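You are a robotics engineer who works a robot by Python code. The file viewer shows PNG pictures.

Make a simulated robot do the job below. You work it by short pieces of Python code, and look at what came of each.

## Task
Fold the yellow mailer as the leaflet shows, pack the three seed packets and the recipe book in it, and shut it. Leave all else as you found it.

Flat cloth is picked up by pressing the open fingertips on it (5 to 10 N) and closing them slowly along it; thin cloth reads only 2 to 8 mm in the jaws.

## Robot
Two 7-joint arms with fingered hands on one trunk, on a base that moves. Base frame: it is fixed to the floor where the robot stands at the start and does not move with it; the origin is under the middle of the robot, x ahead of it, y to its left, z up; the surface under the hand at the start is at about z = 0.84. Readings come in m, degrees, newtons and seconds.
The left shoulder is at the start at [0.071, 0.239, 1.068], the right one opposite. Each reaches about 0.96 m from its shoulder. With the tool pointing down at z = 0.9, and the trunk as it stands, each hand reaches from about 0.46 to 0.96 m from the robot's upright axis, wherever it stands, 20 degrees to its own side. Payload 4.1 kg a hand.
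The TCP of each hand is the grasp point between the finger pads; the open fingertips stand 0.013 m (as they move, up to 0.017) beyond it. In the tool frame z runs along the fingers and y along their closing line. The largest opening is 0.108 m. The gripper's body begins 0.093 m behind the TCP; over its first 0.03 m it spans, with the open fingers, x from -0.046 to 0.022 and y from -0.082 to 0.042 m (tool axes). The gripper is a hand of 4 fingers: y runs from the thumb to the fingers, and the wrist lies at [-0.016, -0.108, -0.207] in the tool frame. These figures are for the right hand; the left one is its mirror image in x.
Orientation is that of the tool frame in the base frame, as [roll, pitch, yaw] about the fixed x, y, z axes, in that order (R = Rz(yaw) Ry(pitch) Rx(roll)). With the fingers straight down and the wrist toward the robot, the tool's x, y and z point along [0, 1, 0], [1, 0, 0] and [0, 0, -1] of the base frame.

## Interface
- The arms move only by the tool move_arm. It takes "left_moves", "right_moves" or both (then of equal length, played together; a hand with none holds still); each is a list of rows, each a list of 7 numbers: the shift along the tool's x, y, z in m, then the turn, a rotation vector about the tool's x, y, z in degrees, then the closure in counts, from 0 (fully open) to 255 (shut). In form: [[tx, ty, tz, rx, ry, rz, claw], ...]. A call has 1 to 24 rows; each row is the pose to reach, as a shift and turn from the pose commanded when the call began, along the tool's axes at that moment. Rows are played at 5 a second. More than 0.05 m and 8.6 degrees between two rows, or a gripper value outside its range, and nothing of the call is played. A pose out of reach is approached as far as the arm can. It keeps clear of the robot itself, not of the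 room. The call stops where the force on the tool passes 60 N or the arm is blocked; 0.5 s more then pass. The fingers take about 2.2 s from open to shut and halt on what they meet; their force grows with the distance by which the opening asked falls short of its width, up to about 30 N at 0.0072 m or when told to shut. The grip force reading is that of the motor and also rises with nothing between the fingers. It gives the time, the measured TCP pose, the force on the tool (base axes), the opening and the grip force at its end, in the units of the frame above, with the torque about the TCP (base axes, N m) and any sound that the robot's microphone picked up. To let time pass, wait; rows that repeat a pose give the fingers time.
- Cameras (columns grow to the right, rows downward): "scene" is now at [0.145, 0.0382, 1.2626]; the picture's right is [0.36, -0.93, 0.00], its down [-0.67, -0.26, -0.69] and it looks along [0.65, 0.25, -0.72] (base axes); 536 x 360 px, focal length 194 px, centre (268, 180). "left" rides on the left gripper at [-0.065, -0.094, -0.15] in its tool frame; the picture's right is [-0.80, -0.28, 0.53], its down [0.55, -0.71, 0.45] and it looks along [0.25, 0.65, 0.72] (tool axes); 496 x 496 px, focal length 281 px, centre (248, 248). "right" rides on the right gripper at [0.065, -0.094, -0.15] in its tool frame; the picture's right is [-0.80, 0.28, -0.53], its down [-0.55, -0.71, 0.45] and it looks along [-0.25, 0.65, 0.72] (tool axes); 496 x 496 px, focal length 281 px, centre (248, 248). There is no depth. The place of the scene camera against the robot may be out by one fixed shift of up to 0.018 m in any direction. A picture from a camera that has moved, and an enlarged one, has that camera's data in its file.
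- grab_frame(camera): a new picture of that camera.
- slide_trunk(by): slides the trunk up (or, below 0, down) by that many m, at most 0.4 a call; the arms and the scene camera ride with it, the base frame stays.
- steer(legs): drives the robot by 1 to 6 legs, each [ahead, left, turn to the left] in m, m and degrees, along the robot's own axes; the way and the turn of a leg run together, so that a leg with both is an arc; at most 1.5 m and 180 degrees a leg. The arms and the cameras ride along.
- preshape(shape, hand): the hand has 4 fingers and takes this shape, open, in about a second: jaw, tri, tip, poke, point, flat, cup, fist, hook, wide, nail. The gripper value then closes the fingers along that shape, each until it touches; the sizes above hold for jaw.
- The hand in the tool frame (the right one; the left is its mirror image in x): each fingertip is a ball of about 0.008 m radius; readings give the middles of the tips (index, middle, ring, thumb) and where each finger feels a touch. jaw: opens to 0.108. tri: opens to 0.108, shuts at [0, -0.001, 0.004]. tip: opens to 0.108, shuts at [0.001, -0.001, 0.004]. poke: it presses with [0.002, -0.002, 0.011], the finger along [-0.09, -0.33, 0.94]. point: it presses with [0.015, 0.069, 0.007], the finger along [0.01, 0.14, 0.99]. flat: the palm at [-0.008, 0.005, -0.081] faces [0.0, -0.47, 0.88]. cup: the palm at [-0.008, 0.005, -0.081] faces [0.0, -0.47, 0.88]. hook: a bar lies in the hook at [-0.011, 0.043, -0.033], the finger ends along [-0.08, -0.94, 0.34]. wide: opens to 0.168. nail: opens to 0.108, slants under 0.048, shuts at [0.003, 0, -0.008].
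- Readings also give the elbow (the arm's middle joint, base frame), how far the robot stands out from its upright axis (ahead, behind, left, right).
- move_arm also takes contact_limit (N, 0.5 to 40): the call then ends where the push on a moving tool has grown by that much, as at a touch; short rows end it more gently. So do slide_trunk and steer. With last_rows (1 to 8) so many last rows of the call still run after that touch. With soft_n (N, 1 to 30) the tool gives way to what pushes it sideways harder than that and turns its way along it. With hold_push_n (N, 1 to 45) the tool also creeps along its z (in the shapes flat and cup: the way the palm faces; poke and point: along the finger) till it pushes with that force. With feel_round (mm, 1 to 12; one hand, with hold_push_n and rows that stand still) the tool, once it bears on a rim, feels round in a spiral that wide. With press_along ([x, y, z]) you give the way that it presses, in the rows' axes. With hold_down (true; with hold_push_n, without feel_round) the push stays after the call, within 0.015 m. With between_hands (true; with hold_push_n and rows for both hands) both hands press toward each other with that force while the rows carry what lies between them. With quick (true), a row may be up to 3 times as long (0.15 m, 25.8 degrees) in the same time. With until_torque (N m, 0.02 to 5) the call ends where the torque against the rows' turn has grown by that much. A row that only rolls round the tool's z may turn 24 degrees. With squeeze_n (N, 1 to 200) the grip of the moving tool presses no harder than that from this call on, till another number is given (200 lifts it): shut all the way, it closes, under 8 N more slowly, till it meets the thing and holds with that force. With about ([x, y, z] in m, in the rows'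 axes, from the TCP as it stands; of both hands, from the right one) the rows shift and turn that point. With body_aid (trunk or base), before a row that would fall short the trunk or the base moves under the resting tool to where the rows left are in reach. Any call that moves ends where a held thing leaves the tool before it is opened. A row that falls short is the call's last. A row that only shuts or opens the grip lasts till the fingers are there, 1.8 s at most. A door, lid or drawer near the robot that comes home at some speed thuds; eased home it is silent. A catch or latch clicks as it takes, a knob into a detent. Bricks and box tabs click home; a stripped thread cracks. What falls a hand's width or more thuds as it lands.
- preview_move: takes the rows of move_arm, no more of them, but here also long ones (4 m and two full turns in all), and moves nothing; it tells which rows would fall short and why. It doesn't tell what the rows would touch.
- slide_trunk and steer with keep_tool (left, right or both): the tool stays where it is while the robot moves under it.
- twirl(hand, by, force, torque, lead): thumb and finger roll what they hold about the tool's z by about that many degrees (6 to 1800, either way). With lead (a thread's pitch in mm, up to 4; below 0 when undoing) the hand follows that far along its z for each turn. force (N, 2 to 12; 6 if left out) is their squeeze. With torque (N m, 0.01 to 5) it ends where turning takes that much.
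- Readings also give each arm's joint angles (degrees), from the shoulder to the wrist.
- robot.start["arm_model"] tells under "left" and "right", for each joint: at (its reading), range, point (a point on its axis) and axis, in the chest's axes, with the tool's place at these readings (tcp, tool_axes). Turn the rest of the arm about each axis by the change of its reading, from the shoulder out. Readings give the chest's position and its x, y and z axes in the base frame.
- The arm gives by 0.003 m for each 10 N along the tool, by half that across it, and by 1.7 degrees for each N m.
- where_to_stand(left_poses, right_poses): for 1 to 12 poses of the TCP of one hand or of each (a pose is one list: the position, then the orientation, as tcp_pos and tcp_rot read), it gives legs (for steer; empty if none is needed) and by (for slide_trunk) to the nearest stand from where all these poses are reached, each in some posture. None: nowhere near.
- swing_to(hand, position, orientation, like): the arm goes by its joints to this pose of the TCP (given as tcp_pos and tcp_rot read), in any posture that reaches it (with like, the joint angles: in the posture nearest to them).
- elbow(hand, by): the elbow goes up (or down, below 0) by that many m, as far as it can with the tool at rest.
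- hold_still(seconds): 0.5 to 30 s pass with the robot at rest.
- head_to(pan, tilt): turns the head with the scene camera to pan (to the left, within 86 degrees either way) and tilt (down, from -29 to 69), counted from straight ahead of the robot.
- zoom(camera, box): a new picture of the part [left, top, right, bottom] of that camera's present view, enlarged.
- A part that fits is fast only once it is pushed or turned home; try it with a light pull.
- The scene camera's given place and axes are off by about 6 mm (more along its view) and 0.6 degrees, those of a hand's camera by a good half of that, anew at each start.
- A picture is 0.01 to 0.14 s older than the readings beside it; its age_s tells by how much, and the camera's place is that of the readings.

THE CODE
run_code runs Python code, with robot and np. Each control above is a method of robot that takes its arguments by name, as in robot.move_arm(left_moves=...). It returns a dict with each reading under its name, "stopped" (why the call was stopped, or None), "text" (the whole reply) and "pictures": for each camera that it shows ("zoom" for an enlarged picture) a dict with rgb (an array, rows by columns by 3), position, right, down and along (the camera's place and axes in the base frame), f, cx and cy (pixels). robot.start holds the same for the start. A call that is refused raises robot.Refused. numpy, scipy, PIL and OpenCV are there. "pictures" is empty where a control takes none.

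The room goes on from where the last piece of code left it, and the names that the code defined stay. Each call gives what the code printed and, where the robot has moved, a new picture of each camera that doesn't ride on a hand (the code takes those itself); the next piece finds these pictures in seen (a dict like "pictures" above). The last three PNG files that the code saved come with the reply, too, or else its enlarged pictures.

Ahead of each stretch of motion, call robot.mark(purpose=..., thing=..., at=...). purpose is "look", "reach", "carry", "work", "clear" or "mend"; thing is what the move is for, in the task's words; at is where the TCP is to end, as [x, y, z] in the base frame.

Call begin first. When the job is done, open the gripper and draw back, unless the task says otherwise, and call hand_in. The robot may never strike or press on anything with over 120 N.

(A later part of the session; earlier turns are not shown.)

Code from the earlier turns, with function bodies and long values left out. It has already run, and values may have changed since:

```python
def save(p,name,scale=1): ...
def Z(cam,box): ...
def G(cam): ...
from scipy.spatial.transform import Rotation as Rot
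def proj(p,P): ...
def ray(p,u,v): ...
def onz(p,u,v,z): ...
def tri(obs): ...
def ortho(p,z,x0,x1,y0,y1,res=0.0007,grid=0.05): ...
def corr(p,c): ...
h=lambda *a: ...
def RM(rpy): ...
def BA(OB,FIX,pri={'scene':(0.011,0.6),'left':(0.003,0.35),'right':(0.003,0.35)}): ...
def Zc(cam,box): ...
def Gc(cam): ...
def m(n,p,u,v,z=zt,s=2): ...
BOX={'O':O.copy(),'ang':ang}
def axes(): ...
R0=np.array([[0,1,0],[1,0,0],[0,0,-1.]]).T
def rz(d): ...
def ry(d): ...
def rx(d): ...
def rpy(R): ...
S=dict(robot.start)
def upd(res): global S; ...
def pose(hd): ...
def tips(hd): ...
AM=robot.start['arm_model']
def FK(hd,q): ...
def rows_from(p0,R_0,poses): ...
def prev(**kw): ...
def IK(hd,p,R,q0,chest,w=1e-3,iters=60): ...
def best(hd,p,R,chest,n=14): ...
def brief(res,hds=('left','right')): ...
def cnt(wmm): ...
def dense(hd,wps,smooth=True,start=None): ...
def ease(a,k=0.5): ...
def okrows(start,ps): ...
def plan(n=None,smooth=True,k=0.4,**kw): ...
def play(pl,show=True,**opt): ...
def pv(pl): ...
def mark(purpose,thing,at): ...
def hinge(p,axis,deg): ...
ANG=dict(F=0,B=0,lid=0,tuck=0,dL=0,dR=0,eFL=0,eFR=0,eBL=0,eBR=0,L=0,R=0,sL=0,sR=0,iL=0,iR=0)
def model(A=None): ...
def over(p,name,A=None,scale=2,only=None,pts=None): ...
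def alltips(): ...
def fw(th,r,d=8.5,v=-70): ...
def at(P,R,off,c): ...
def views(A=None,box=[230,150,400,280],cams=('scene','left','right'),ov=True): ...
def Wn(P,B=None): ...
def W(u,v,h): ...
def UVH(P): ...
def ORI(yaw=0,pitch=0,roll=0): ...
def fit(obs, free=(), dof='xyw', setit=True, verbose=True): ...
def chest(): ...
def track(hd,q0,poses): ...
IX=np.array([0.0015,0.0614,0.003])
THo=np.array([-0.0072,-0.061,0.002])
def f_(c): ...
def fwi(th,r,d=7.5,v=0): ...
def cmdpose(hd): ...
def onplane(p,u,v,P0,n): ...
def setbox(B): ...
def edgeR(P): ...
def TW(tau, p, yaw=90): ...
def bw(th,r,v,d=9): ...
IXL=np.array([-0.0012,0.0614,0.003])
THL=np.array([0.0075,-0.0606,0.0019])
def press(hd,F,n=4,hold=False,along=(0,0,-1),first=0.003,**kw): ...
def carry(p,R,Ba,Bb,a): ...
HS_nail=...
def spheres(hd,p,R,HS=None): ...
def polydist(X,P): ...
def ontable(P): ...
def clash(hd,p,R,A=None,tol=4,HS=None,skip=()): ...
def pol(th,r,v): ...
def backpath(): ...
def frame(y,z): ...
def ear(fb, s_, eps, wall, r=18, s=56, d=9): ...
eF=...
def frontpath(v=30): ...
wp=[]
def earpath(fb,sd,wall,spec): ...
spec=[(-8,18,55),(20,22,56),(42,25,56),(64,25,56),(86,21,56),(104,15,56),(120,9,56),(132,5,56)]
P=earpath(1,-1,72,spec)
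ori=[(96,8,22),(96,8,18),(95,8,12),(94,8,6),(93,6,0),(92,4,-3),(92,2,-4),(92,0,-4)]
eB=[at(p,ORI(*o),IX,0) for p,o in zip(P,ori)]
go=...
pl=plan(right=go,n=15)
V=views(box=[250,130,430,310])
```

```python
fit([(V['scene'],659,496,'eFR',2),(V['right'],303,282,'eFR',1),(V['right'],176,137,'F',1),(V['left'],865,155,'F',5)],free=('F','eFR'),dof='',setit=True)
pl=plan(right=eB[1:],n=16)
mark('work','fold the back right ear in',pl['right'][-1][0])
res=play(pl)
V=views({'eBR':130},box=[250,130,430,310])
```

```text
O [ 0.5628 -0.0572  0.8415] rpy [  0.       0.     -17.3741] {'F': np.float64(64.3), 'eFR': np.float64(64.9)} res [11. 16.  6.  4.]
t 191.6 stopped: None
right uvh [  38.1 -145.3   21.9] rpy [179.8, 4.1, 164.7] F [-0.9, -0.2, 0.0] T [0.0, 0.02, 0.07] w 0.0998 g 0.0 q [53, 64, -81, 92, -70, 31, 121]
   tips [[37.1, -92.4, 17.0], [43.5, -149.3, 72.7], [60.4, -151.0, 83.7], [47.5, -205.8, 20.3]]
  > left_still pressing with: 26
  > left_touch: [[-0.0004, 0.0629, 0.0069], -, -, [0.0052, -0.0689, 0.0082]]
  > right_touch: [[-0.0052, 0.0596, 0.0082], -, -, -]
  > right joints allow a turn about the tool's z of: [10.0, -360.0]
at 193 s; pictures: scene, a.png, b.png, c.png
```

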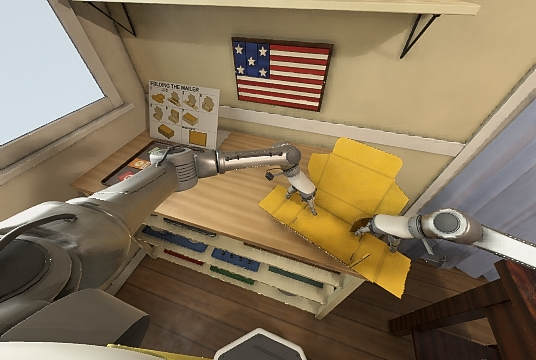

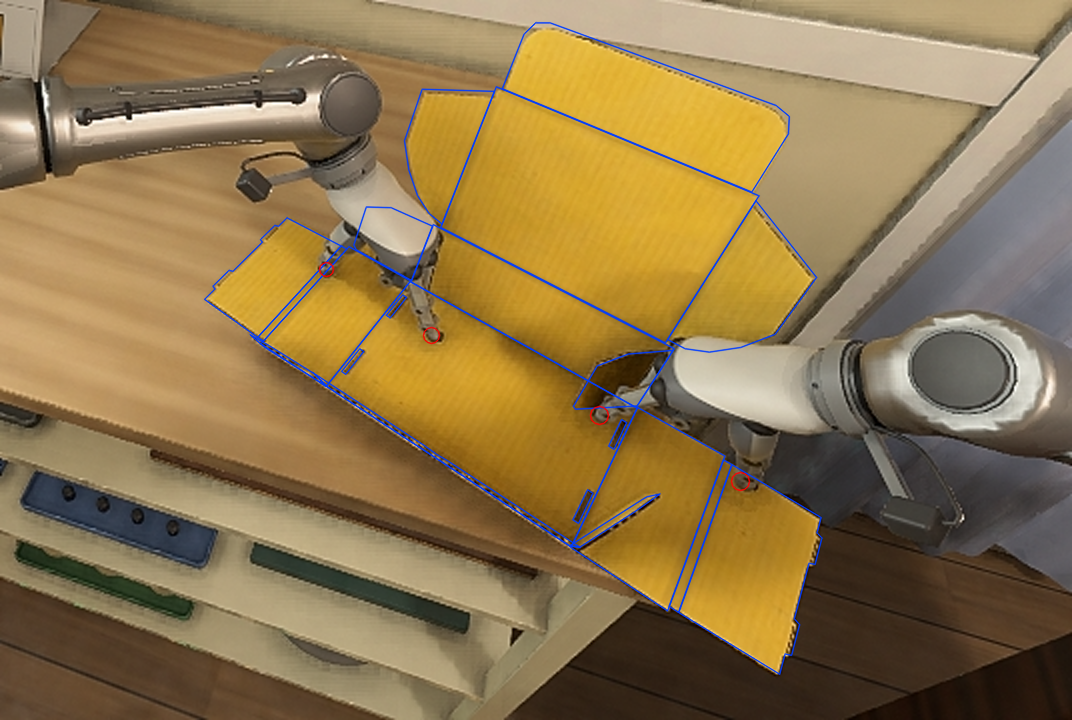

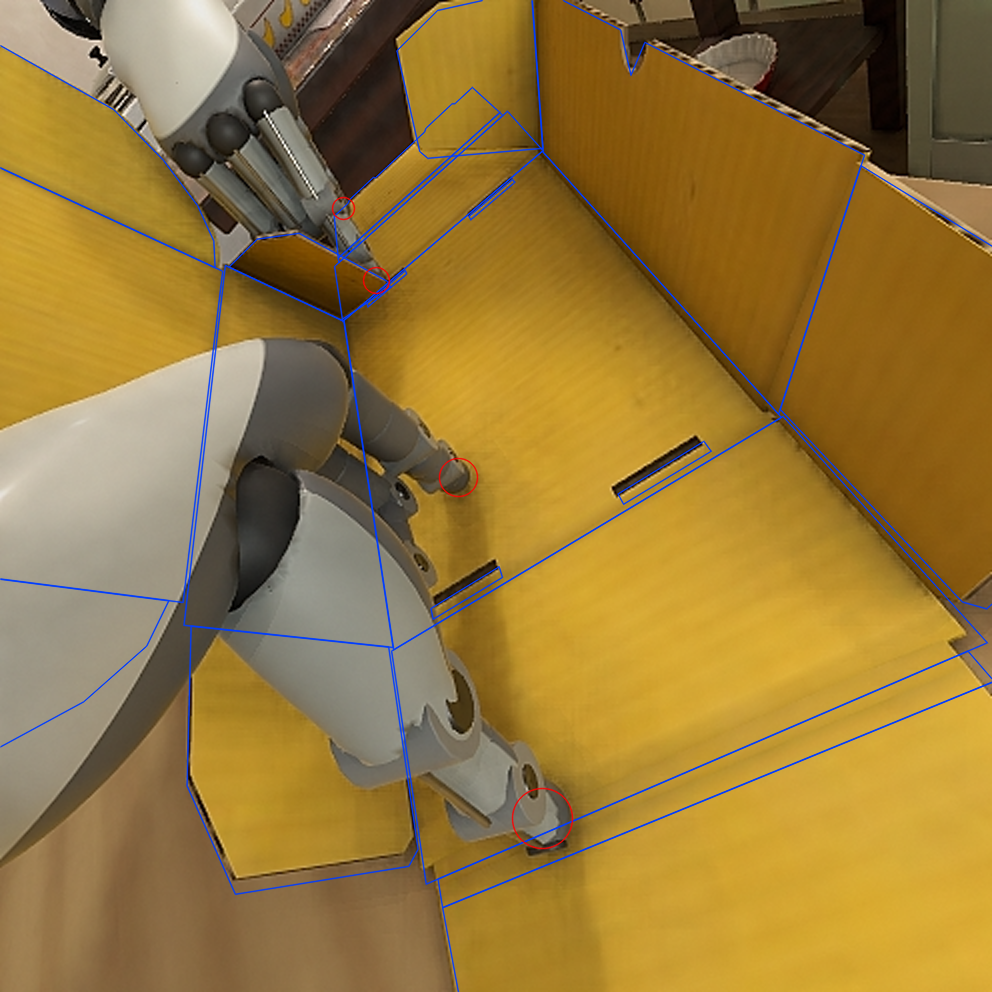

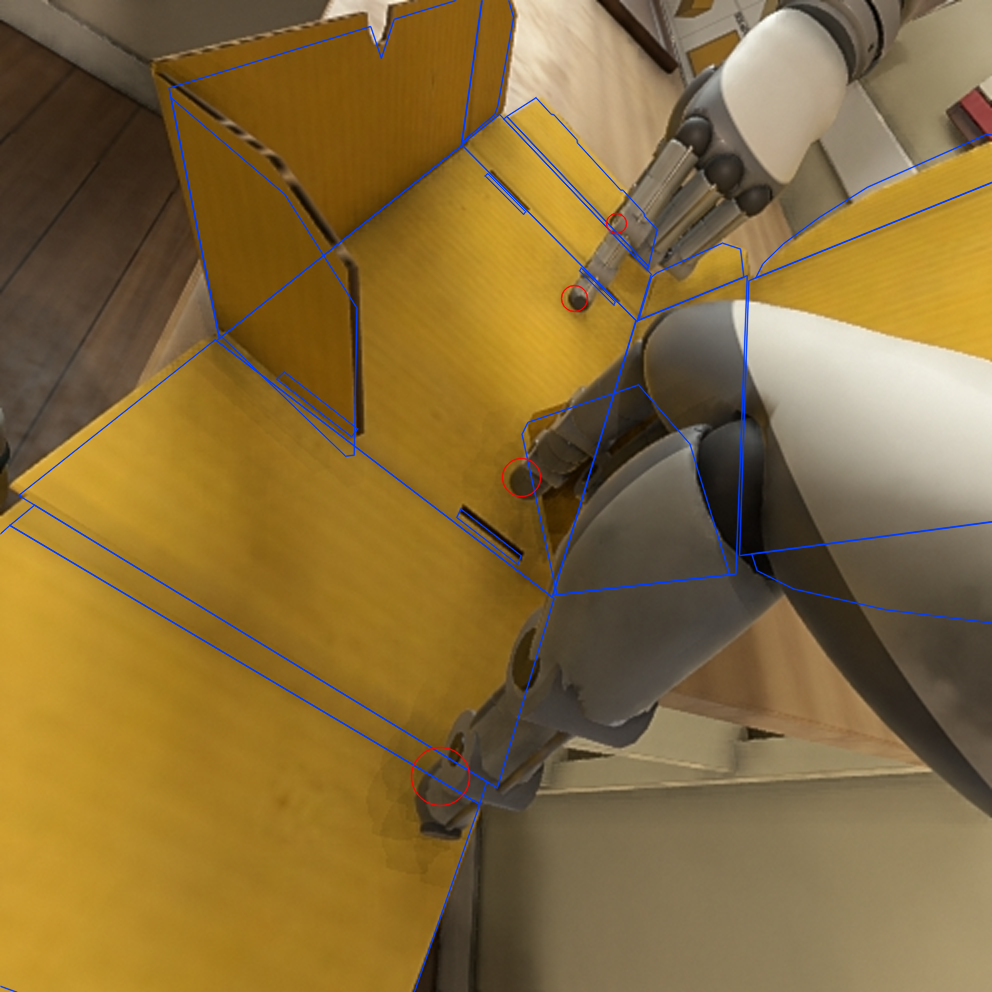

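```python
ANG['eBR']=72
def LI(P,y,p,r): return at(P,ORI(y,p,r),IXL,0)
def RI(P,y,p,r,c=0): return at(P,ORI(y,p,r),IX,c)
wr=[RI(W(29,-112,28),92,2,-3),RI(W(32,-131,36),92,3,0),RI(W(35,-150,44),92,3,0),RI(W(14,-153,58),91,2,0),RI(W(-8,-120,64),90,0,0),RI(W(-8,-30,62),90,0,0),RI(W(-6,16,46),90,0,0),RI(W(-5,25,15),90,0.5,0)]
wl=[LI(W(26,70,22),-88,0,0),LI(W(24,135,32),-90,0,-2),LI(W(44,200,26),-93,0,-10),LI(W(86,208,20),-95,0,-20),LI(W(102,193,18),-96,0,-23),LI(W(101,174,17),-96,0,-23)]
pl=plan(right=wr,left=wl,n=22)
pv(pl)
for i in range(len(pl['right'])):
    p,R,c=pl['right'][i]; q,Q,c=pl['left'][i]
    print(i,np.round(UVH(p+R@IX)),clash('right',p,R,HS=HS_nail),'|',np.round(UVH(q+Q@IXL)),clash('left',q,Q,HS=HS_nail))
spec=[(20,22,56),(42,25,56),(64,25,56),(86,21,56),(104,15,56),(120,9,56),(133,5,56)]
ori=[(-96,0,-18),(-95,2,-12),(-94,3,-6),(-93,3,0),(-92,2,3),(-92,1,4),(-92,0,4)]
eBL=[LI(p,*o) for p,o in zip(earpath(1,1,72,spec),ori)]
for (p,R,c),sp in zip(eBL,spec): print(np.round(UVH(p+R@IXL)),np.round(UVH(p+R@THL)),clash('left',p,R,{'eBL':sp[0]},HS=HS_nail))
spec=[(-8,19,55),(20,22,56),(42,24,56),(64,23,56),(86,19,56),(104,14,56),(120,8,56),(134,4,56)]
ori=[(-92,0,28),(-92,0,27),(-93,2,23),(-94,3,19),(-95,3,14),(-96,2,11),(-97,1,9),(-97,0,8)]
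eFL=[LI(p,*o) for p,o in zip(earpath(-1,1,64.3,spec),ori)]
for (p,R,c),sp in zip(eFL,spec): print(np.round(UVH(p+R@IXL)),np.round(UVH(p+R@THL)),clash('left',p,R,{'eFL':sp[0],'eBL':72},HS=HS_nail))
print(prev(left=wl+eBL+eFL))
```

```text
rows 22
left hand would fall short: row 14, 15, 16, 17, 18, 19, 20, 21, 22 (row 14: the arm is stretched; short by 0.012 m and 3.0 degrees; no clear posture reaches the last pose from here; it does with the base 0.2 m ahead and 0.0 to the left; with body_aid the robot looks for a place from which the rows are in reach)
left fingertips at the last pose, as now bent (base frame): [[0.709, 0.077, 0.846], [0.765, 0.126, 0.889], [0.784, 0.122, 0.89], [0.767, 0.188, 0.841]]
right fingertips at the last pose, as now bent (base frame): [[0.564, -0.043, 0.853], [0.556, -0.099, 0.909], [0.572, -0.107, 0.918], [0.537, -0.152, 0.856]]
0 [ 31. -93.  21.] ['mdDIP/eBR 0', 'rgPIP/eBR -4'] | [27. 69. 14.] []
1 [  29. -103.   25.] ['mdPIP/eBR -4', 'rgPIP/eBR -6'] | [26. 70. 22.] []
2 [  29. -113.   29.] ['ixPIP/eBR 0', 'mdPIP/eBR -4'] | [25. 73. 24.] []
3 [  31. -125.   33.] ['ixtip/eBR 1', 'ixDIP/eBR -5', 'ixPIP/eBR -5'] | [24. 81. 27.] []
4 [  34. -139.   39.] ['ixtip/eBR -2', 'ixDIP/eBR 0'] | [24. 93. 29.] []
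5 [  35. -150.   45.] [] | [ 23. 107.  31.] []
6 [  22. -153.   54.] [] | [ 23. 123.  32.] []
7 [  11. -151.   60.] [] | [ 24. 137.  32.] []
8 [   0. -138.   63.] [] | [ 26. 151.  31.] []
9 [  -8. -121.   64.] [] | [ 28. 168.  30.] []
10 [ -11. -105.   64.] [] | [ 32. 183.  29.] []
11 [-12. -87.  64.] [] | [ 38. 195.  27.] []
12 [-11. -70.  63.] [] | [ 45. 200.  26.] []
13 [ -9. -52.  63.] [] | [ 55. 203.  24.] []
14 [ -8. -36.  62.] [] | [ 65. 206.  23.] []
15 [ -8. -20.  61.] [] | [ 75. 207.  22.] []
16 [-7. -4. 57.] [] | [ 83. 208.  20.] []
17 [-6.  9. 51.] [] | [ 91. 206.  19.] []
18 [-6. 17. 45.] [] | [ 99. 198.  18.] []
19 [-6. 21. 36.] [] | [103. 190.  18.] []
20 [-5. 24. 26.] [] | [103. 182.  17.] []
21 [-5. 25. 15.] [] | [101. 174.  17.] []
[ 75. 172.  23.] [ 96. 293.  22.] ['ixtip/eBL 1', 'ixDIP/eBL 1']
[ 56. 164.  32.] [ 76. 285.  27.] ['ixtip/eBL 1', 'ixDIP/eBL 2']
[ 42. 149.  37.] [ 59. 270.  31.] ['ixtip/eBL 1', 'ixDIP/eBL 3']
[ 32. 129.  36.] [ 47. 251.  31.] ['ixtip/eBL 1']
[ 29. 112.  31.] [ 42. 233.  28.] ['ixtip/eBL 2']
[30. 96. 24.] [ 43. 218.  24.] ['ixtip/eBL 2']
[35. 85. 18.] [ 48. 207.  20.] ['ixtip/eBL 2']
[-101.  170.    9.] [-90. 291.  14.] ['ixtip/eFL 3', 'ixDIP/eFL 0', 'ixPIP/eFL 2', 'mdPIP/eFL 2']
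[-78. 172.  23.] [-66. 294.  28.] ['ixtip/eFL 3', 'ixDIP/eFL 3']
[-61. 164.  34.] [-47. 286.  34.] ['ixtip/eFL 3']
[-46. 149.  40.] [-30. 270.  37.] ['ixtip/eFL 2']
[-36. 129.  40.] [-18. 250.  37.] ['ixtip/eFL 2']
[-33. 112.  36.] [-12. 232.  35.] ['ixtip/eFL 2']
[-34.  96.  29.] [-10. 216.  30.] ['ixtip/eFL 1']
[-38.  84.  23.] [-15. 204.  25.] ['ixtip/eFL 1']
left hand would fall short: row 4, 5, 6, 7, 8 (row 4: the arm is stretched; short by 0.048 m and 10.0 degrees; another posture of the arm reaches the last pose; with body_aid the robot looks for a place from which the rows are in reach)
left fingertips at the last pose, as now bent (base frame): [[0.549, 0.034, 0.856], [0.581, 0.094, 0.908], [0.597, 0.092, 0.919], [0.609, 0.144, 0.855]]
at 197 s; pictures: scene
```

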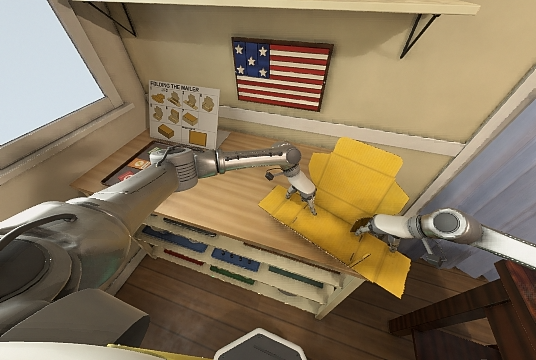

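```python
print(HS_nail)
print(chest(), S['left_joint angles'], AM['left']['range'])
print(res['text'])
```

```text
[('thtip', (-7, -61, 2), 7.5), ('thIP', (-7, -56, -22), 11), ('thMCP', (-5, -49, -56), 14), ('thbase', (0, -42, -78), 20), ('thCMC', (0, -35, -100), 18), ('ixtip', (2, 61, 3), 7), ('ixDIP', (2, 55, -16), 9.5), ('ixPIP', (3, 46, -41), 10), ('ixMCP', (4, 27, -86), 11), ('mdMCP', (-14, 27, -88), 11), ('mdPIP', (-12, 35, -40), 10), ('mdDIP', (-10, 12, -33), 9), ('rgMCP', (-33, 22, -92), 11), ('rgPIP', (-30, 30, -47), 10), ('rgDIP', (-28, 8, -41), 9), ('palm1', (0, 5, -110), 22), ('palm2', (-28, 5, -110), 22), ('palm3', (0, -25, -130), 24), ('palm4', (-26, -25, -130), 24), ('flange', (-16, -62, -148), 38), ('wrist', (-16, -108, -207), 55), ('cam', (65, -94, -150), 28)]
[ 0.003  -0.0016  1.2874] [56.3, 34.1, -63.1, 81.6, 96.5, -62.6, -60.0] [[-66.0, 170.0], [-23.0, 147.0], [-147.0, 147.0], [2.0, 144.0], [-164.0, 164.0], [-115.0, 115.0], [-172.0, 172.0]]
t: 191.6
left_tcp_pos: [0.6262, 0.0587, 0.8499]
left_tcp_rot: [-179.8, -0.8, -15.1]
left_wrist_force: [-1.1, 3.6, 24.8]
left_still pressing with: 26
left_torque: [0.63, -0.26, 0.13]
left_width: 0.103
left_grasp_force: 0.0
left_shape: nail
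left_fingertips: [[-0.0001, 0.0625, 0.0021], [0.0095, -0.0042, -0.0508], [0.027, -0.009, -0.06], [0.0087, -0.0621, 0.0009]]
left_touch: [[-0.0004, 0.0629, 0.0069], -, -, [0.0052, -0.0689, 0.0082]]
left_joint angles: [56.3, 34.1, -63.1, 81.6, 96.5, -62.6, -60.0]
left_elbow: [0.4093, 0.3753, 1.1361]
right_tcp_pos: [0.5558, -0.2073, 0.8634]
right_tcp_rot: [179.8, 4.1, 164.7]
right_wrist_force: [-0.9, -0.2, 0.0]
right_torque: [0.0, 0.02, 0.07]
right_width: 0.0998
right_grasp_force: 0.0
right_shape: nail
right_fingertips: [[-0.0005, 0.0529, 0.0051], [-0.0088, -0.004, -0.0503], [-0.0264, -0.0063, -0.0601], [-0.007, -0.0608, 0.0019]]
right_touch: [[-0.0052, 0.0596, 0.0082], -, -, -]
right_joint angles: [52.6, 63.7, -81.0, 91.6, -69.9, 30.7, 121.2]
right_elbow: [0.3185, -0.532, 1.2102]
right joints allow a turn about the tool's z of: [10.0, -360.0]
trunk travel left (down, up): [-0.795, 0.145]
robot x, y, heading: [0.0019, -0.0004, -0.1]
stands out: [0.722, 0.289, 0.451, 0.609]
chest position: [0.003, -0.0016, 1.2874]
chest axes: [[1.0, -0.0001, -0.0015], [0.0001, 1.0, 0.0008], [0.0015, -0.0008, 1.0]]
head pan, tilt: [21.3, 45.8]
at 197 s; pictures: none, as the robot has not moved
```

```python
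def mind(hd,p,R,A=None,HS=None,skip=(),only=None):
    M=model(A); best=(1e9,'')
    for n,X,r_ in spheres(hd,p,R,HS or HS_nail):
        if n in skip: continue
        for k,P in M.items():
            if k.startswith('slot') or (only and k not in only): continue
            d=polydist(X,P)-r_
            if d<best[0]: best=(d,n+'/'+k)
    return best
q0=np.array(S['left_joint angles'])
out=[]
P0=ear(1,1,-6,72,r=20,s=60)
for y in (-80,-70,-60,-50,-40,-30):
    for pt in (-15,-8,0):
        for r in (-24,-16,-8,0):
            p,R,c=LI(P0,y,pt,r)
            q,e,el,mg=IK('left',p,R,q0,chest())
            d=mind('left',p,R,{'eBL':-6},skip=('ixtip',))
            if e<1e-3 and d[0]>-1: print(y,pt,r,np.round(q).astype(int),round(d[0],1),d[1])
```

```text
at 197 s; pictures: none, as the robot has not moved
```

```python
for y in (-90,-75,-60,-45,-30):
    for pt in (-10,0,10):
        s_=''
        for r in (-30,-22,-14,-6):
            p,R,c=LI(P0,y,pt,r)
            q,e,el,mg=IK('left',p,R,q0,chest())
            d=mind('left',p,R,{'eBL':-6},skip=('ixtip',))
            s_+=' | r%d e%3d q4 %3d %4.0f %-10s'%(r,e*1000,q[3],d[0],d[1])
        print(y,pt,s_)
```

```text
-90 -10  | r-30 e 61 q4  35    2 ixDIP/eBL  | r-22 e 42 q4  34   -0 ixDIP/eBL  | r-14 e 19 q4  20   -3 ixPIP/eBL  | r-6 e  0 q4  20   -5 ixDIP/eBL 
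-90 0  | r-30 e 72 q4  35    2 ixDIP/eBL  | r-22 e 53 q4  35   -0 ixDIP/eBL  | r-14 e 34 q4  31   -3 ixDIP/eBL  | r-6 e 12 q4  20   -6 ixDIP/eBL 
-90 10  | r-30 e 85 q4  35    2 ixDIP/eBL  | r-22 e 66 q4  35   -0 ixDIP/eBL  | r-14 e 47 q4  35   -3 ixDIP/eBL  | r-6 e 26 q4  25   -5 ixDIP/eBL 
-75 -10  | r-30 e 41 q4  33    1 ixDIP/eBL  | r-22 e 18 q4  20   -1 ixDIP/eBL  | r-14 e  0 q4  25   -4 ixDIP/eBL  | r-6 e  0 q4  53   -6 ixDIP/eBL 
-75 0  | r-30 e 47 q4  35    0 ixDIP/eBL  | r-22 e 25 q4  22   -2 ixDIP/eBL  | r-14 e  6 q4  20   -5 ixDIP/eBL  | r-6 e  0 q4  47   -7 ixDIP/eBL 
-75 10  | r-30 e 57 q4  35   -0 ixDIP/eBL  | r-22 e 38 q4  31   -3 ixDIP/eBL  | r-14 e 15 q4  20   -5 ixDIP/eBL  | r-6 e  0 q4  33   -8 ixDIP/eBL 
-60 -10  | r-30 e 13 q4  20   -1 ixDIP/eBL  | r-22 e  0 q4  36   -3 ixDIP/eBL  | r-14 e  0 q4  56   -5 ixDIP/eBL  | r-6 e  0 q4  69   -7 ixDIP/eBL 
-60 0  | r-30 e 15 q4  20   -2 ixDIP/eBL  | r-22 e  0 q4  31   -4 ixDIP/eBL  | r-14 e  0 q4  55   -7 ixDIP/eBL  | r-6 e  0 q4  68   -9 ixDIP/eBL 
-60 10  | r-30 e 21 q4  20   -3 ixDIP/eBL  | r-22 e  2 q4  20   -6 ixDIP/eBL  | r-14 e  0 q4  50   -8 ixDIP/eBL  | r-6 e  0 q4  64   -9 ixDIP/eBL 
-45 -10  | r-30 e  0 q4  47   -3 ixDIP/eBL  | r-22 e  0 q4  61   -4 ixDIP/eBL  | r-14 e  0 q4  72   -6 ixDIP/eBL  | r-6 e  0 q4  80   -8 ixDIP/eBL 
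-45 0  | r-30 e  0 q4  48   -5 ixDIP/eBL  | r-22 e  0 q4  63   -7 ixDIP/eBL  | r-14 e  0 q4  74   -8 ixDIP/eBL  | r-6 e  0 q4  82   -9 ixDIP/eBL 
-45 10  | r-30 e  0 q4  45   -7 ixDIP/eBL  | r-22 e  0 q4  61   -8 ixDIP/eBL  | r-14 e  0 q4  73   -9 ixDIP/eBL  | r-6 e  0 q4  82   -7 ixDIP/eBL 
-30 -10  | r-30 e  0 q4  69   -5 ixDIP/eBL  | r-22 e  0 q4  77   -6 ixDIP/eBL  | r-14 e  0 q4  83   -7 ixDIP/eBL  | r-6 e  0 q4  89   -8 ixDIP/eBL 
-30 0  | r-30 e  0 q4  71   -8 ixDIP/eBL  | r-22 e  0 q4  80   -9 ixDIP/eBL  | r-14 e  0 q4  87   -9 ixDIP/eBL  | r-6 e  0 q4  92   -8 ixDIP/eBL 
-30 10  | r-30 e  0 q4  71   -9 ixDIP/eBL  | r-22 e  0 q4  81   -8 ixDIP/eBL  | r-14 e  0 q4  88   -7 ixDIP/eBL  | r-6 e  0 q4  93   -6 ixDIP/eBL
at 197 s; pictures: none, as the robot has not moved
```

```python
wl=[LI(W(26,70,22),-88,0,0),LI(W(24,135,32),-80,-3,-2),LI(W(44,200,26),-68,-7,-8),LI(W(88,208,20),-60,-10,-14),LI(W(107,193,18),-58,-10,-16),LI(W(107,170,17),-58,-10,-16)]
wr=[RI(W(28,-112,28),92,2,-3),RI(W(31,-131,36),92,3,0),RI(W(33,-150,44),92,3,0),RI(W(12,-153,58),91,2,0),RI(W(-8,-120,64),90,0,0),RI(W(-8,-30,62),90,0,0),RI(W(-6,16,46),90,0,0),RI(W(-5,25,15),90,0.5,0)]
pl=plan(right=wr,left=wl,n=22)
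pv(pl)
for i in range(len(pl['right'])):
    q,Q,c=pl['left'][i]
    print(i,np.round(UVH(q+Q@IXL)),clash('left',q,Q,HS=HS_nail))
spec=[(14,21,52),(42,25,54),(64,25,56),(86,21,56),(104,15,56),(120,9,56),(133,5,56)]
ori=[(-62,-9,-16),(-70,-6,-12),(-78,-3,-6),(-84,0,0),(-88,0,3),(-90,0,4),(-92,0,4)]
eBL=[LI(p,*o) for p,o in zip(earpath(1,1,72,spec),ori)]
for (p,R,c),sp in zip(eBL,spec): print(np.round(UVH(p+R@IXL)),np.round(UVH(p+R@THL)),clash('left',p,R,{'eBL':sp[0]},HS=HS_nail))
print(prev(left=wl+eBL+eFL))
```

```text
rows 22
every row is in reach
left fingertips at the last pose, as now bent (base frame): [[0.715, 0.072, 0.846], [0.725, 0.134, 0.903], [0.743, 0.142, 0.908], [0.693, 0.193, 0.864]]
right fingertips at the last pose, as now bent (base frame): [[0.563, -0.044, 0.852], [0.556, -0.099, 0.909], [0.572, -0.107, 0.918], [0.537, -0.152, 0.856]]
0 [27. 69. 15.] []
1 [26. 70. 22.] []
2 [26. 75. 25.] []
3 [26. 84. 28.] []
4 [25. 98. 30.] []
5 [ 24. 114.  32.] []
6 [ 24. 130.  32.] []
7 [ 25. 143.  32.] []
8 [ 27. 157.  31.] []
9 [ 29. 172.  30.] []
10 [ 33. 186.  28.] []
11 [ 38. 196.  27.] []
12 [ 45. 200.  26.] []
13 [ 55. 203.  25.] []
14 [ 65. 205.  23.] []
15 [ 76. 207.  22.] []
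16 [ 85. 208.  20.] []
17 [ 95. 205.  19.] []
18 [105. 197.  18.] []
19 [108. 188.  18.] []
20 [109. 179.  17.] []
21 [107. 170.  17.] []
[ 81. 169.  20.] [ 32. 280.  38.] ['ixtip/eBL 1', 'ixDIP/eBL -2', 'ixPIP/eBL -3']
[ 58. 163.  32.] [ 24. 280.  44.] ['ixtip/eBL 1', 'ixDIP/eBL 0', 'ixPIP/eBL 3']
[ 42. 149.  37.] [ 25. 270.  44.] ['ixtip/eBL 1', 'ixDIP/eBL 1']
[ 32. 129.  36.] [ 28. 252.  37.] ['ixtip/eBL 1']
[ 29. 112.  31.] [ 33. 234.  32.] ['ixtip/eBL 1']
[30. 96. 24.] [ 39. 218.  26.] ['ixtip/eBL 2']
[35. 85. 18.] [ 48. 207.  20.] ['ixtip/eBL 2']
every row is in reach
left fingertips at the last pose, as now bent (base frame): [[0.549, 0.034, 0.856], [0.581, 0.094, 0.908], [0.597, 0.092, 0.919], [0.609, 0.144, 0.855]]
at 201 s; pictures: scene
```

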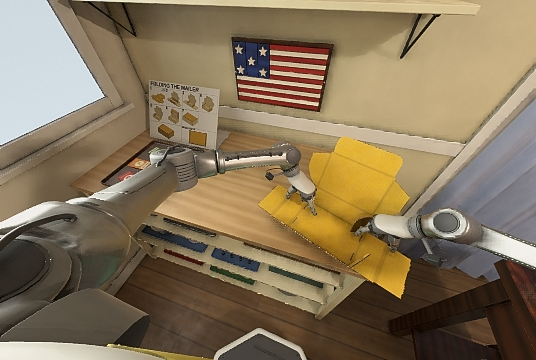

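```python
pl=plan(right=wr[:3],n=7)
mark('clear','back right ear of the mailer',pl['right'][-1][0])
res=play(pl,show=False)
pl=plan(right=wr[3:],left=wl,n=19)
mark('reach','mailer floor and back left ear',pl['left'][-1][0])
res=play(pl)
mark('work','hold the mailer floor down',W(-5,-36,8))
res=press('right',20,n=5,hold=True,first=0.004)
V=views(box=[250,130,430,310])
```

```text
t 208.1 stopped: None
right uvh [ -0.6 -38.8  15.7] rpy [180.0, -0.1, 162.8] F [0.8, -0.5, -0.3] T [0.0, -0.01, 0.0] w 0.1 g 0.1 q [62, 52, -88, 91, -82, 28, 146]
   tips [[-1.0, 22.8, 12.7], [8.3, -42.8, 66.0], [25.9, -45.0, 75.8], [6.5, -99.6, 13.8]]
left uvh [ 74.3 223.   23.3] rpy [-170.2, 16.9, 17.0] F [-0.5, -0.2, 0.2] T [-0.01, 0.02, 0.0] w 0.1012 g 0.1 q [64, 30, -63, 54, 103, -71, -42]
   tips [[104.4, 171.3, 10.7], [96.5, 232.7, 69.1], [110.9, 246.4, 73.5], [47.5, 278.5, 30.2]]
  > left joints allow a turn about the tool's z of: [10.0, -150.0]
  > right joints allow a turn about the tool's z of: [0.0, -360.0]
t 209.7 stopped: None
right uvh [ -1.6 -37.9   9.7] rpy [179.5, 0.1, 162.6] F [-3.7, -2.7, 20.9] T [0.15, -0.07, -0.07] w 0.098 g 0.1 q [61, 51, -87, 90, -82, 28, 145]
   tips [[-1.1, 23.8, 8.1], [7.1, -42.3, 60.0], [24.7, -44.7, 69.8], [5.8, -100.6, 8.1]]
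  > left_mean force: [0.36, 0.06, 0.24]
  > right_mean force: [-2.51, -1.97, 19.99]
  > right_still pressing with: 20
  > right_touch: [[0.0029, 0.0654, 0.0082], -, -, [-0.0073, -0.0645, 0.0074]]
  > right joints allow a turn about the tool's z of: [0.0, -360.0]
at 211 s; pictures: scene, a.png, b.png, c.png
```

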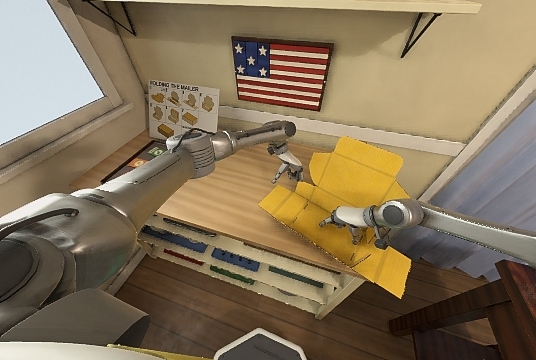

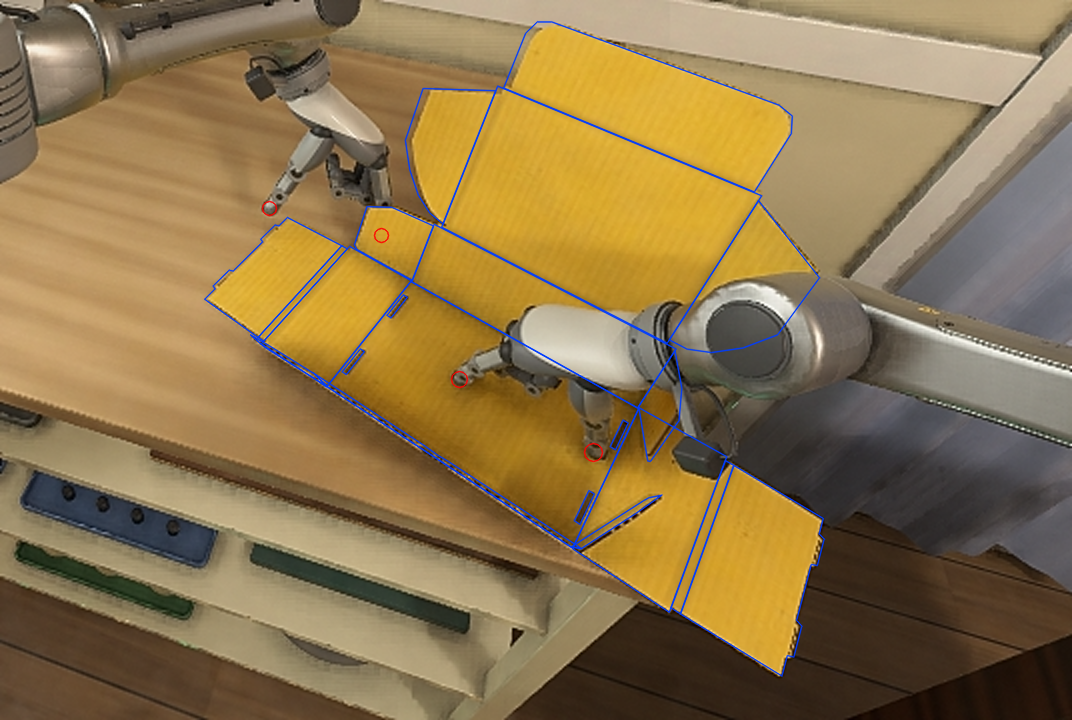

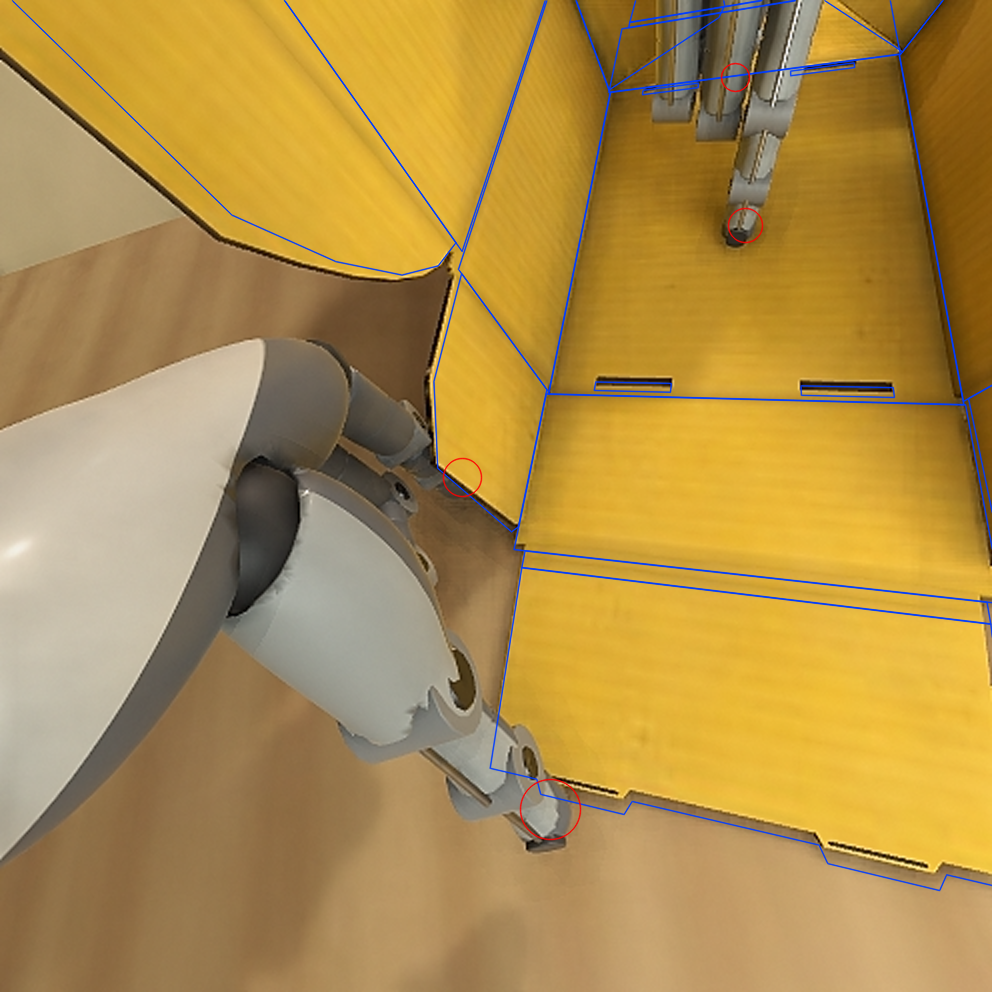

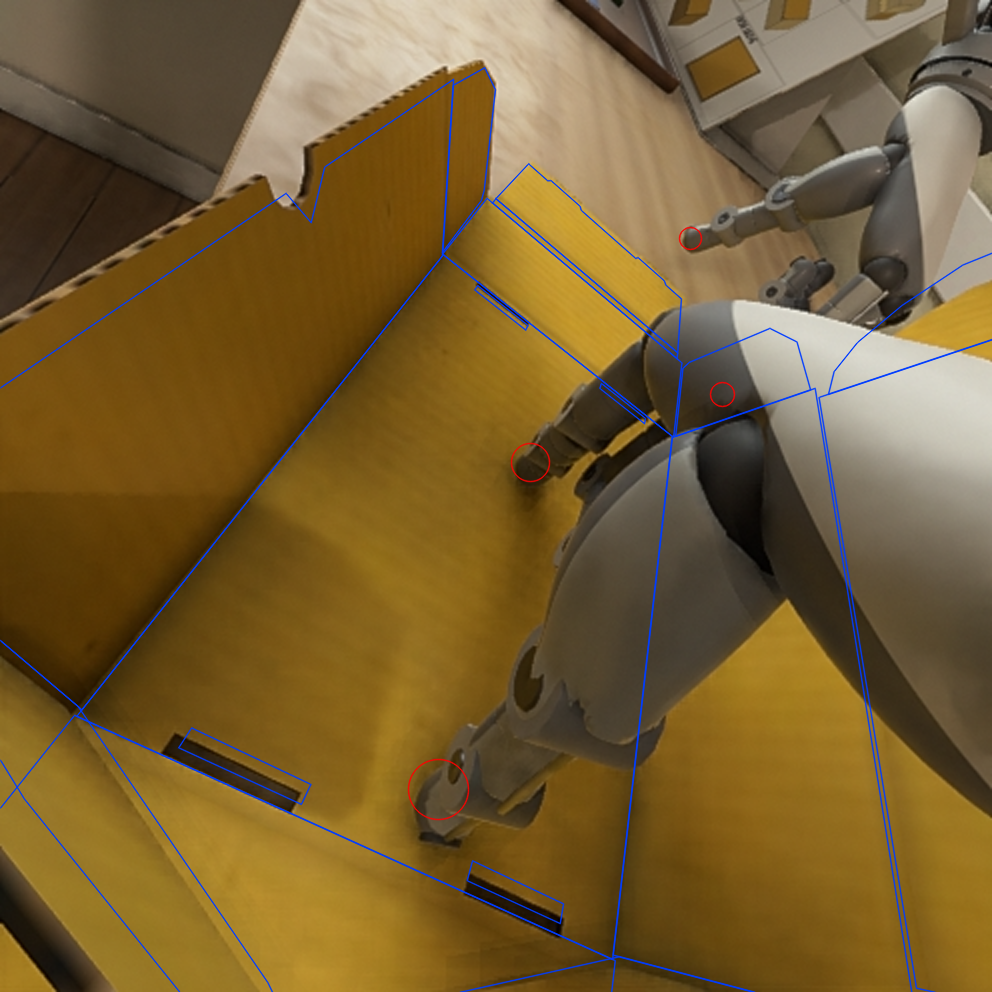

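```python
ANG['B']=70.5
eBL=[LI(p,*o) for p,o in zip(earpath(1,1,71,spec),ori)]
pl=plan(left=eBL,n=16)
mark('work','fold the back left ear in',pl['left'][-1][0])
res=play(pl)
print(np.round(UVH(pl['left'][-1][0]),1))
V=views({'eBL':130},box=[250,130,430,310])
```

```text
t 215.8 stopped: None
left uvh [ 39.7 147.2  21.3] rpy [179.6, -3.8, -19.1] F [-0.1, 0.6, -0.1] T [0.01, 0.03, -0.05] w 0.1 g 0.1 q [57, 34, -61, 79, 98, -65, -68]
   tips [[37.4, 94.9, 16.9], [45.9, 151.6, 72.6], [62.9, 155.9, 82.9], [48.4, 208.6, 20.1]]
  > left_touch: [[0.0045, 0.0603, 0.0078], -, -, -]
  > right_still pressing with: 20
  > right_touch: [[0.0014, 0.0624, 0.0094], -, -, [-0.005, -0.0674, 0.0079]]
  > left joints allow a turn about the tool's z of: [130.0, -190.0]
[ 38.2 146.2  22.1]
at 217 s; pictures: scene, a.png, b.png, c.png
```

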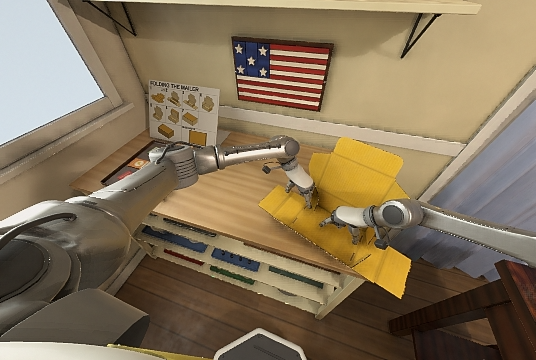

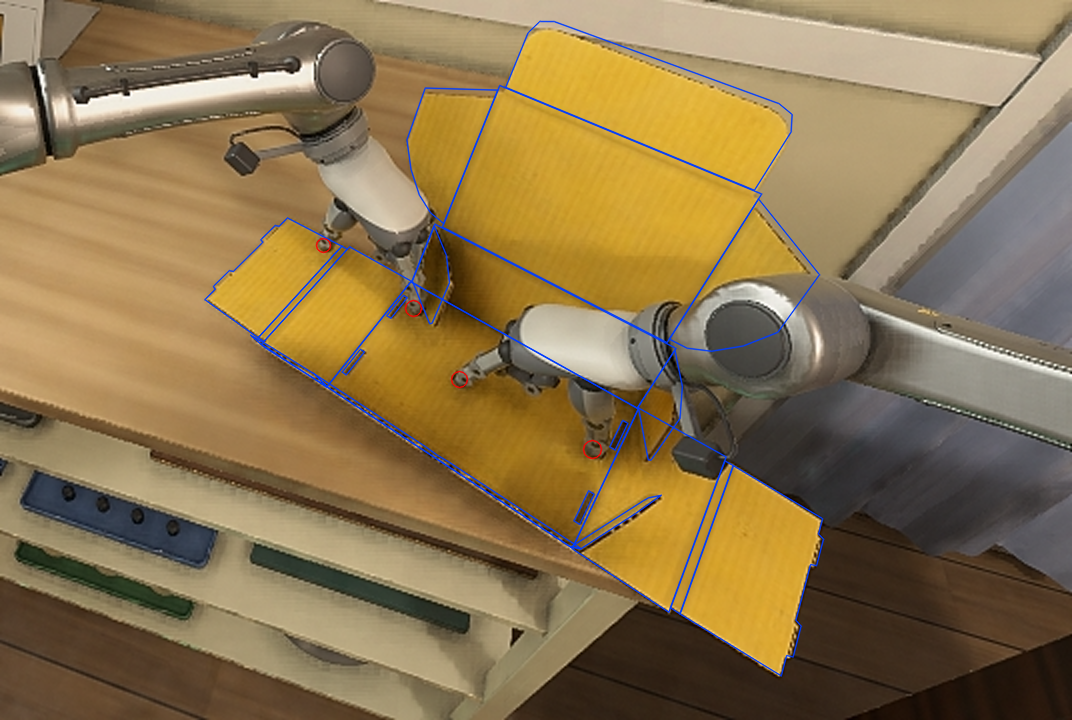

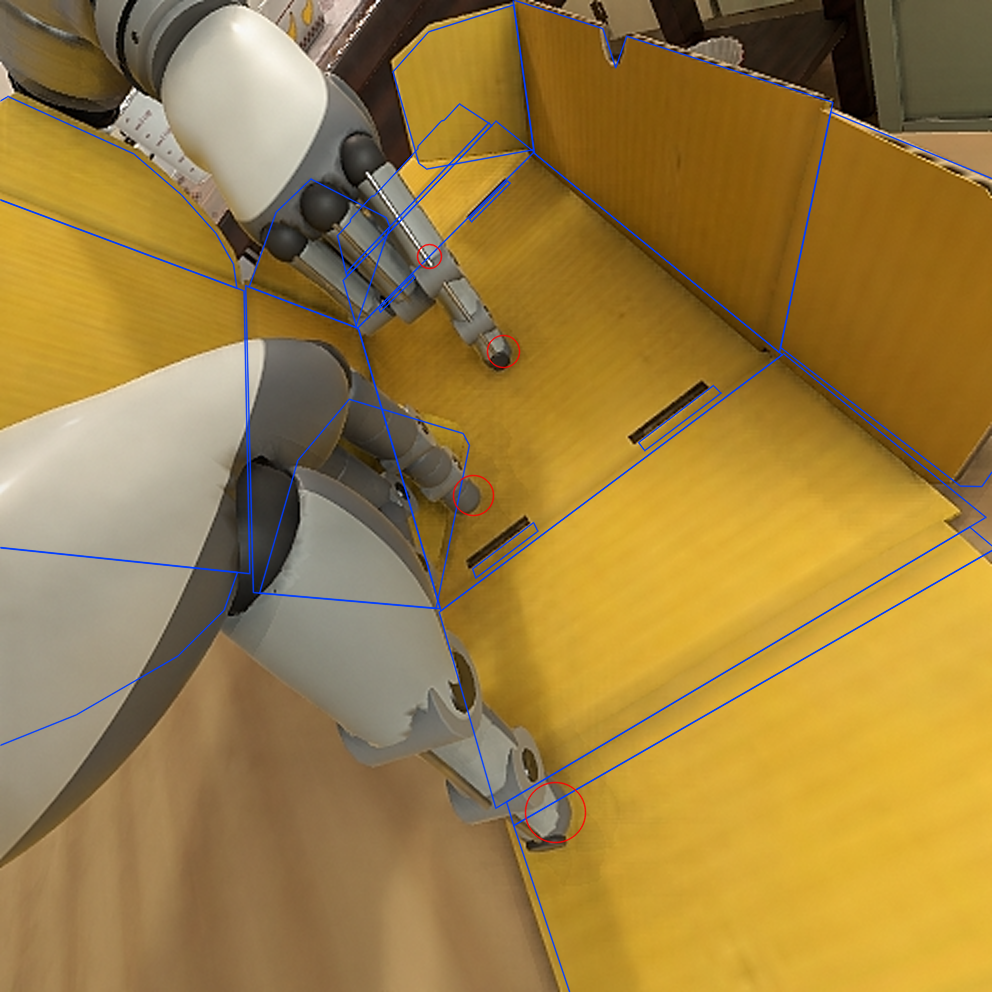

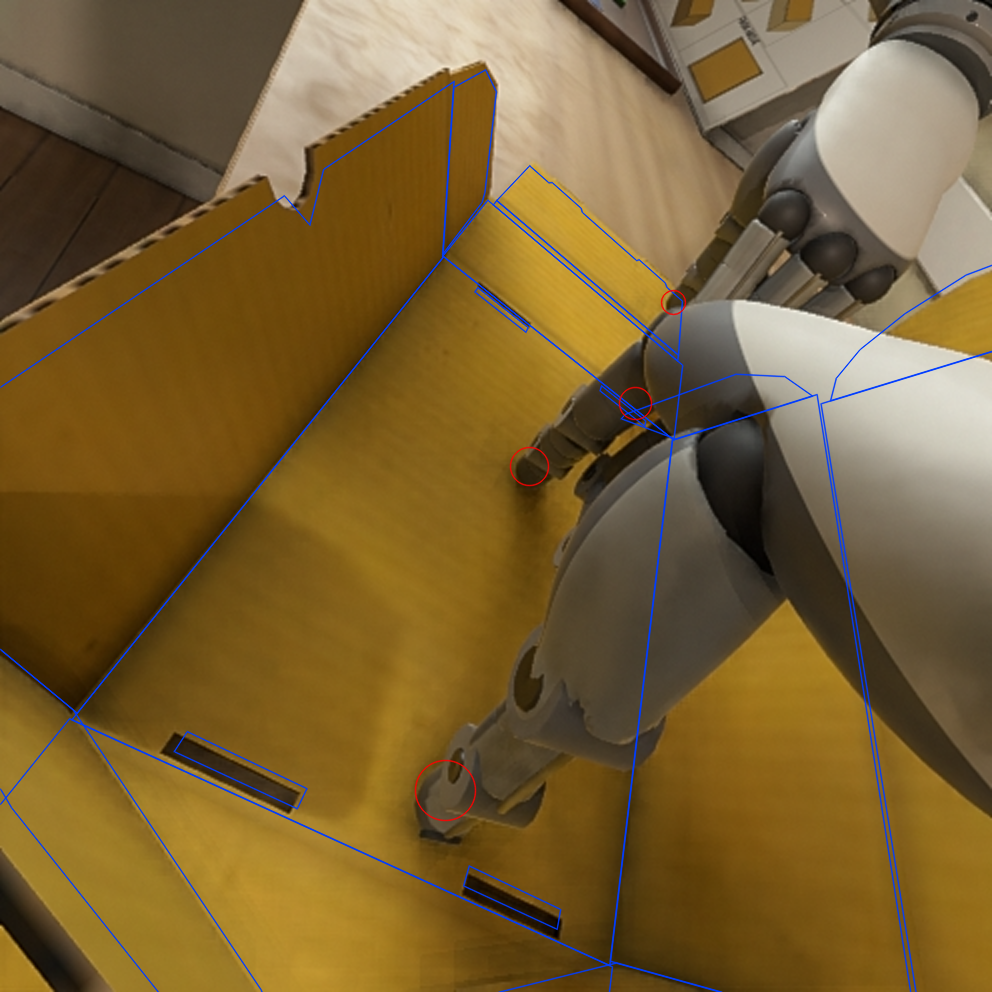

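```python
ANG['eBL']=70
go=[LI(W(28,112,28),-92,1,3),LI(W(30,131,36),-92,2,4),LI(W(28,154,39),-92,2,6),LI(W(2,182,32),-92,1,12),LI(W(-50,205,24),-92,0,22),LI(W(-92,208,18),-92,0,28),LI(W(-108,193,15),-92,0,29),LI(W(-106,173,14),-92,0,29)]
pl=plan(left=go,n=18)
for i in range(4,len(pl['left'])):
    q,Q,c=pl['left'][i]
    print(i,np.round(UVH(q+Q@IXL)),clash('left',q,Q,HS=HS_nail))
mark('reach','front left ear of the mailer',pl['left'][-1][0])
res=play(pl)
pl=plan(left=eFL[1:],n=16)
mark('work','fold the front left ear in',pl['left'][-1][0])
res=play(pl)
V=views({'eFL':130},box=[250,130,430,310])
```

```text
4 [ 30. 142.  38.] ['ixtip/eBL -2', 'ixDIP/eBL -1']
5 [ 27. 157.  39.] []
6 [ 17. 170.  36.] []
7 [  3. 181.  32.] []
8 [-11. 190.  30.] []
9 [-27. 198.  27.] []
10 [-43. 203.  25.] []
11 [-59. 207.  23.] []
12 [-75. 209.  21.] []
13 [-89. 209.  18.] []
14 [-101.  202.   16.] []
15 [-108.  193.   15.] []
16 [-108.  183.   14.] []
17 [-106.  173.   14.] []
t 221.5 stopped: None
left uvh [-104.2  234.7   16.8] rpy [-179.8, -29.0, -19.5] F [-0.1, 0.2, -0.1] T [0.01, -0.03, -0.01] w 0.0999 g 0.1 q [30, 62, -54, 118, 80, -40, -73]
   tips [[-105.0, 173.5, 13.8], [-120.4, 239.3, 65.8], [-109.4, 243.7, 82.4], [-95.5, 296.0, 19.2]]
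  > right_still pressing with: 20
  > right_touch: [[0.0026, 0.0634, 0.0092], -, -, [-0.0055, -0.0679, 0.0076]]
  > left joints allow a turn about the tool's z of: [220.0, -110.0]
t 225.3 stopped: None
left uvh [-30.5 143.8  27.6] rpy [179.8, -7.9, -24.4] F [0.6, 0.6, -0.3] T [-0.01, 0.0, 0.01] w 0.0978 g 0.0 q [51, 43, -61, 99, 94, -61, -65]
   tips [[-35.6, 92.3, 23.0], [-27.6, 147.8, 79.2], [-11.0, 150.7, 90.7], [-16.1, 204.1, 27.1]]
  > left_touch: [[-0.0046, 0.0601, 0.003], -, -, -]
  > right_still pressing with: 20
  > right_touch: [[0.0018, 0.0618, 0.0094], -, -, [-0.0048, -0.068, 0.0073]]
  > left joints allow a turn about the tool's z of: [200.0, -180.0]
at 227 s; pictures: scene, a.png, b.png, c.png
```

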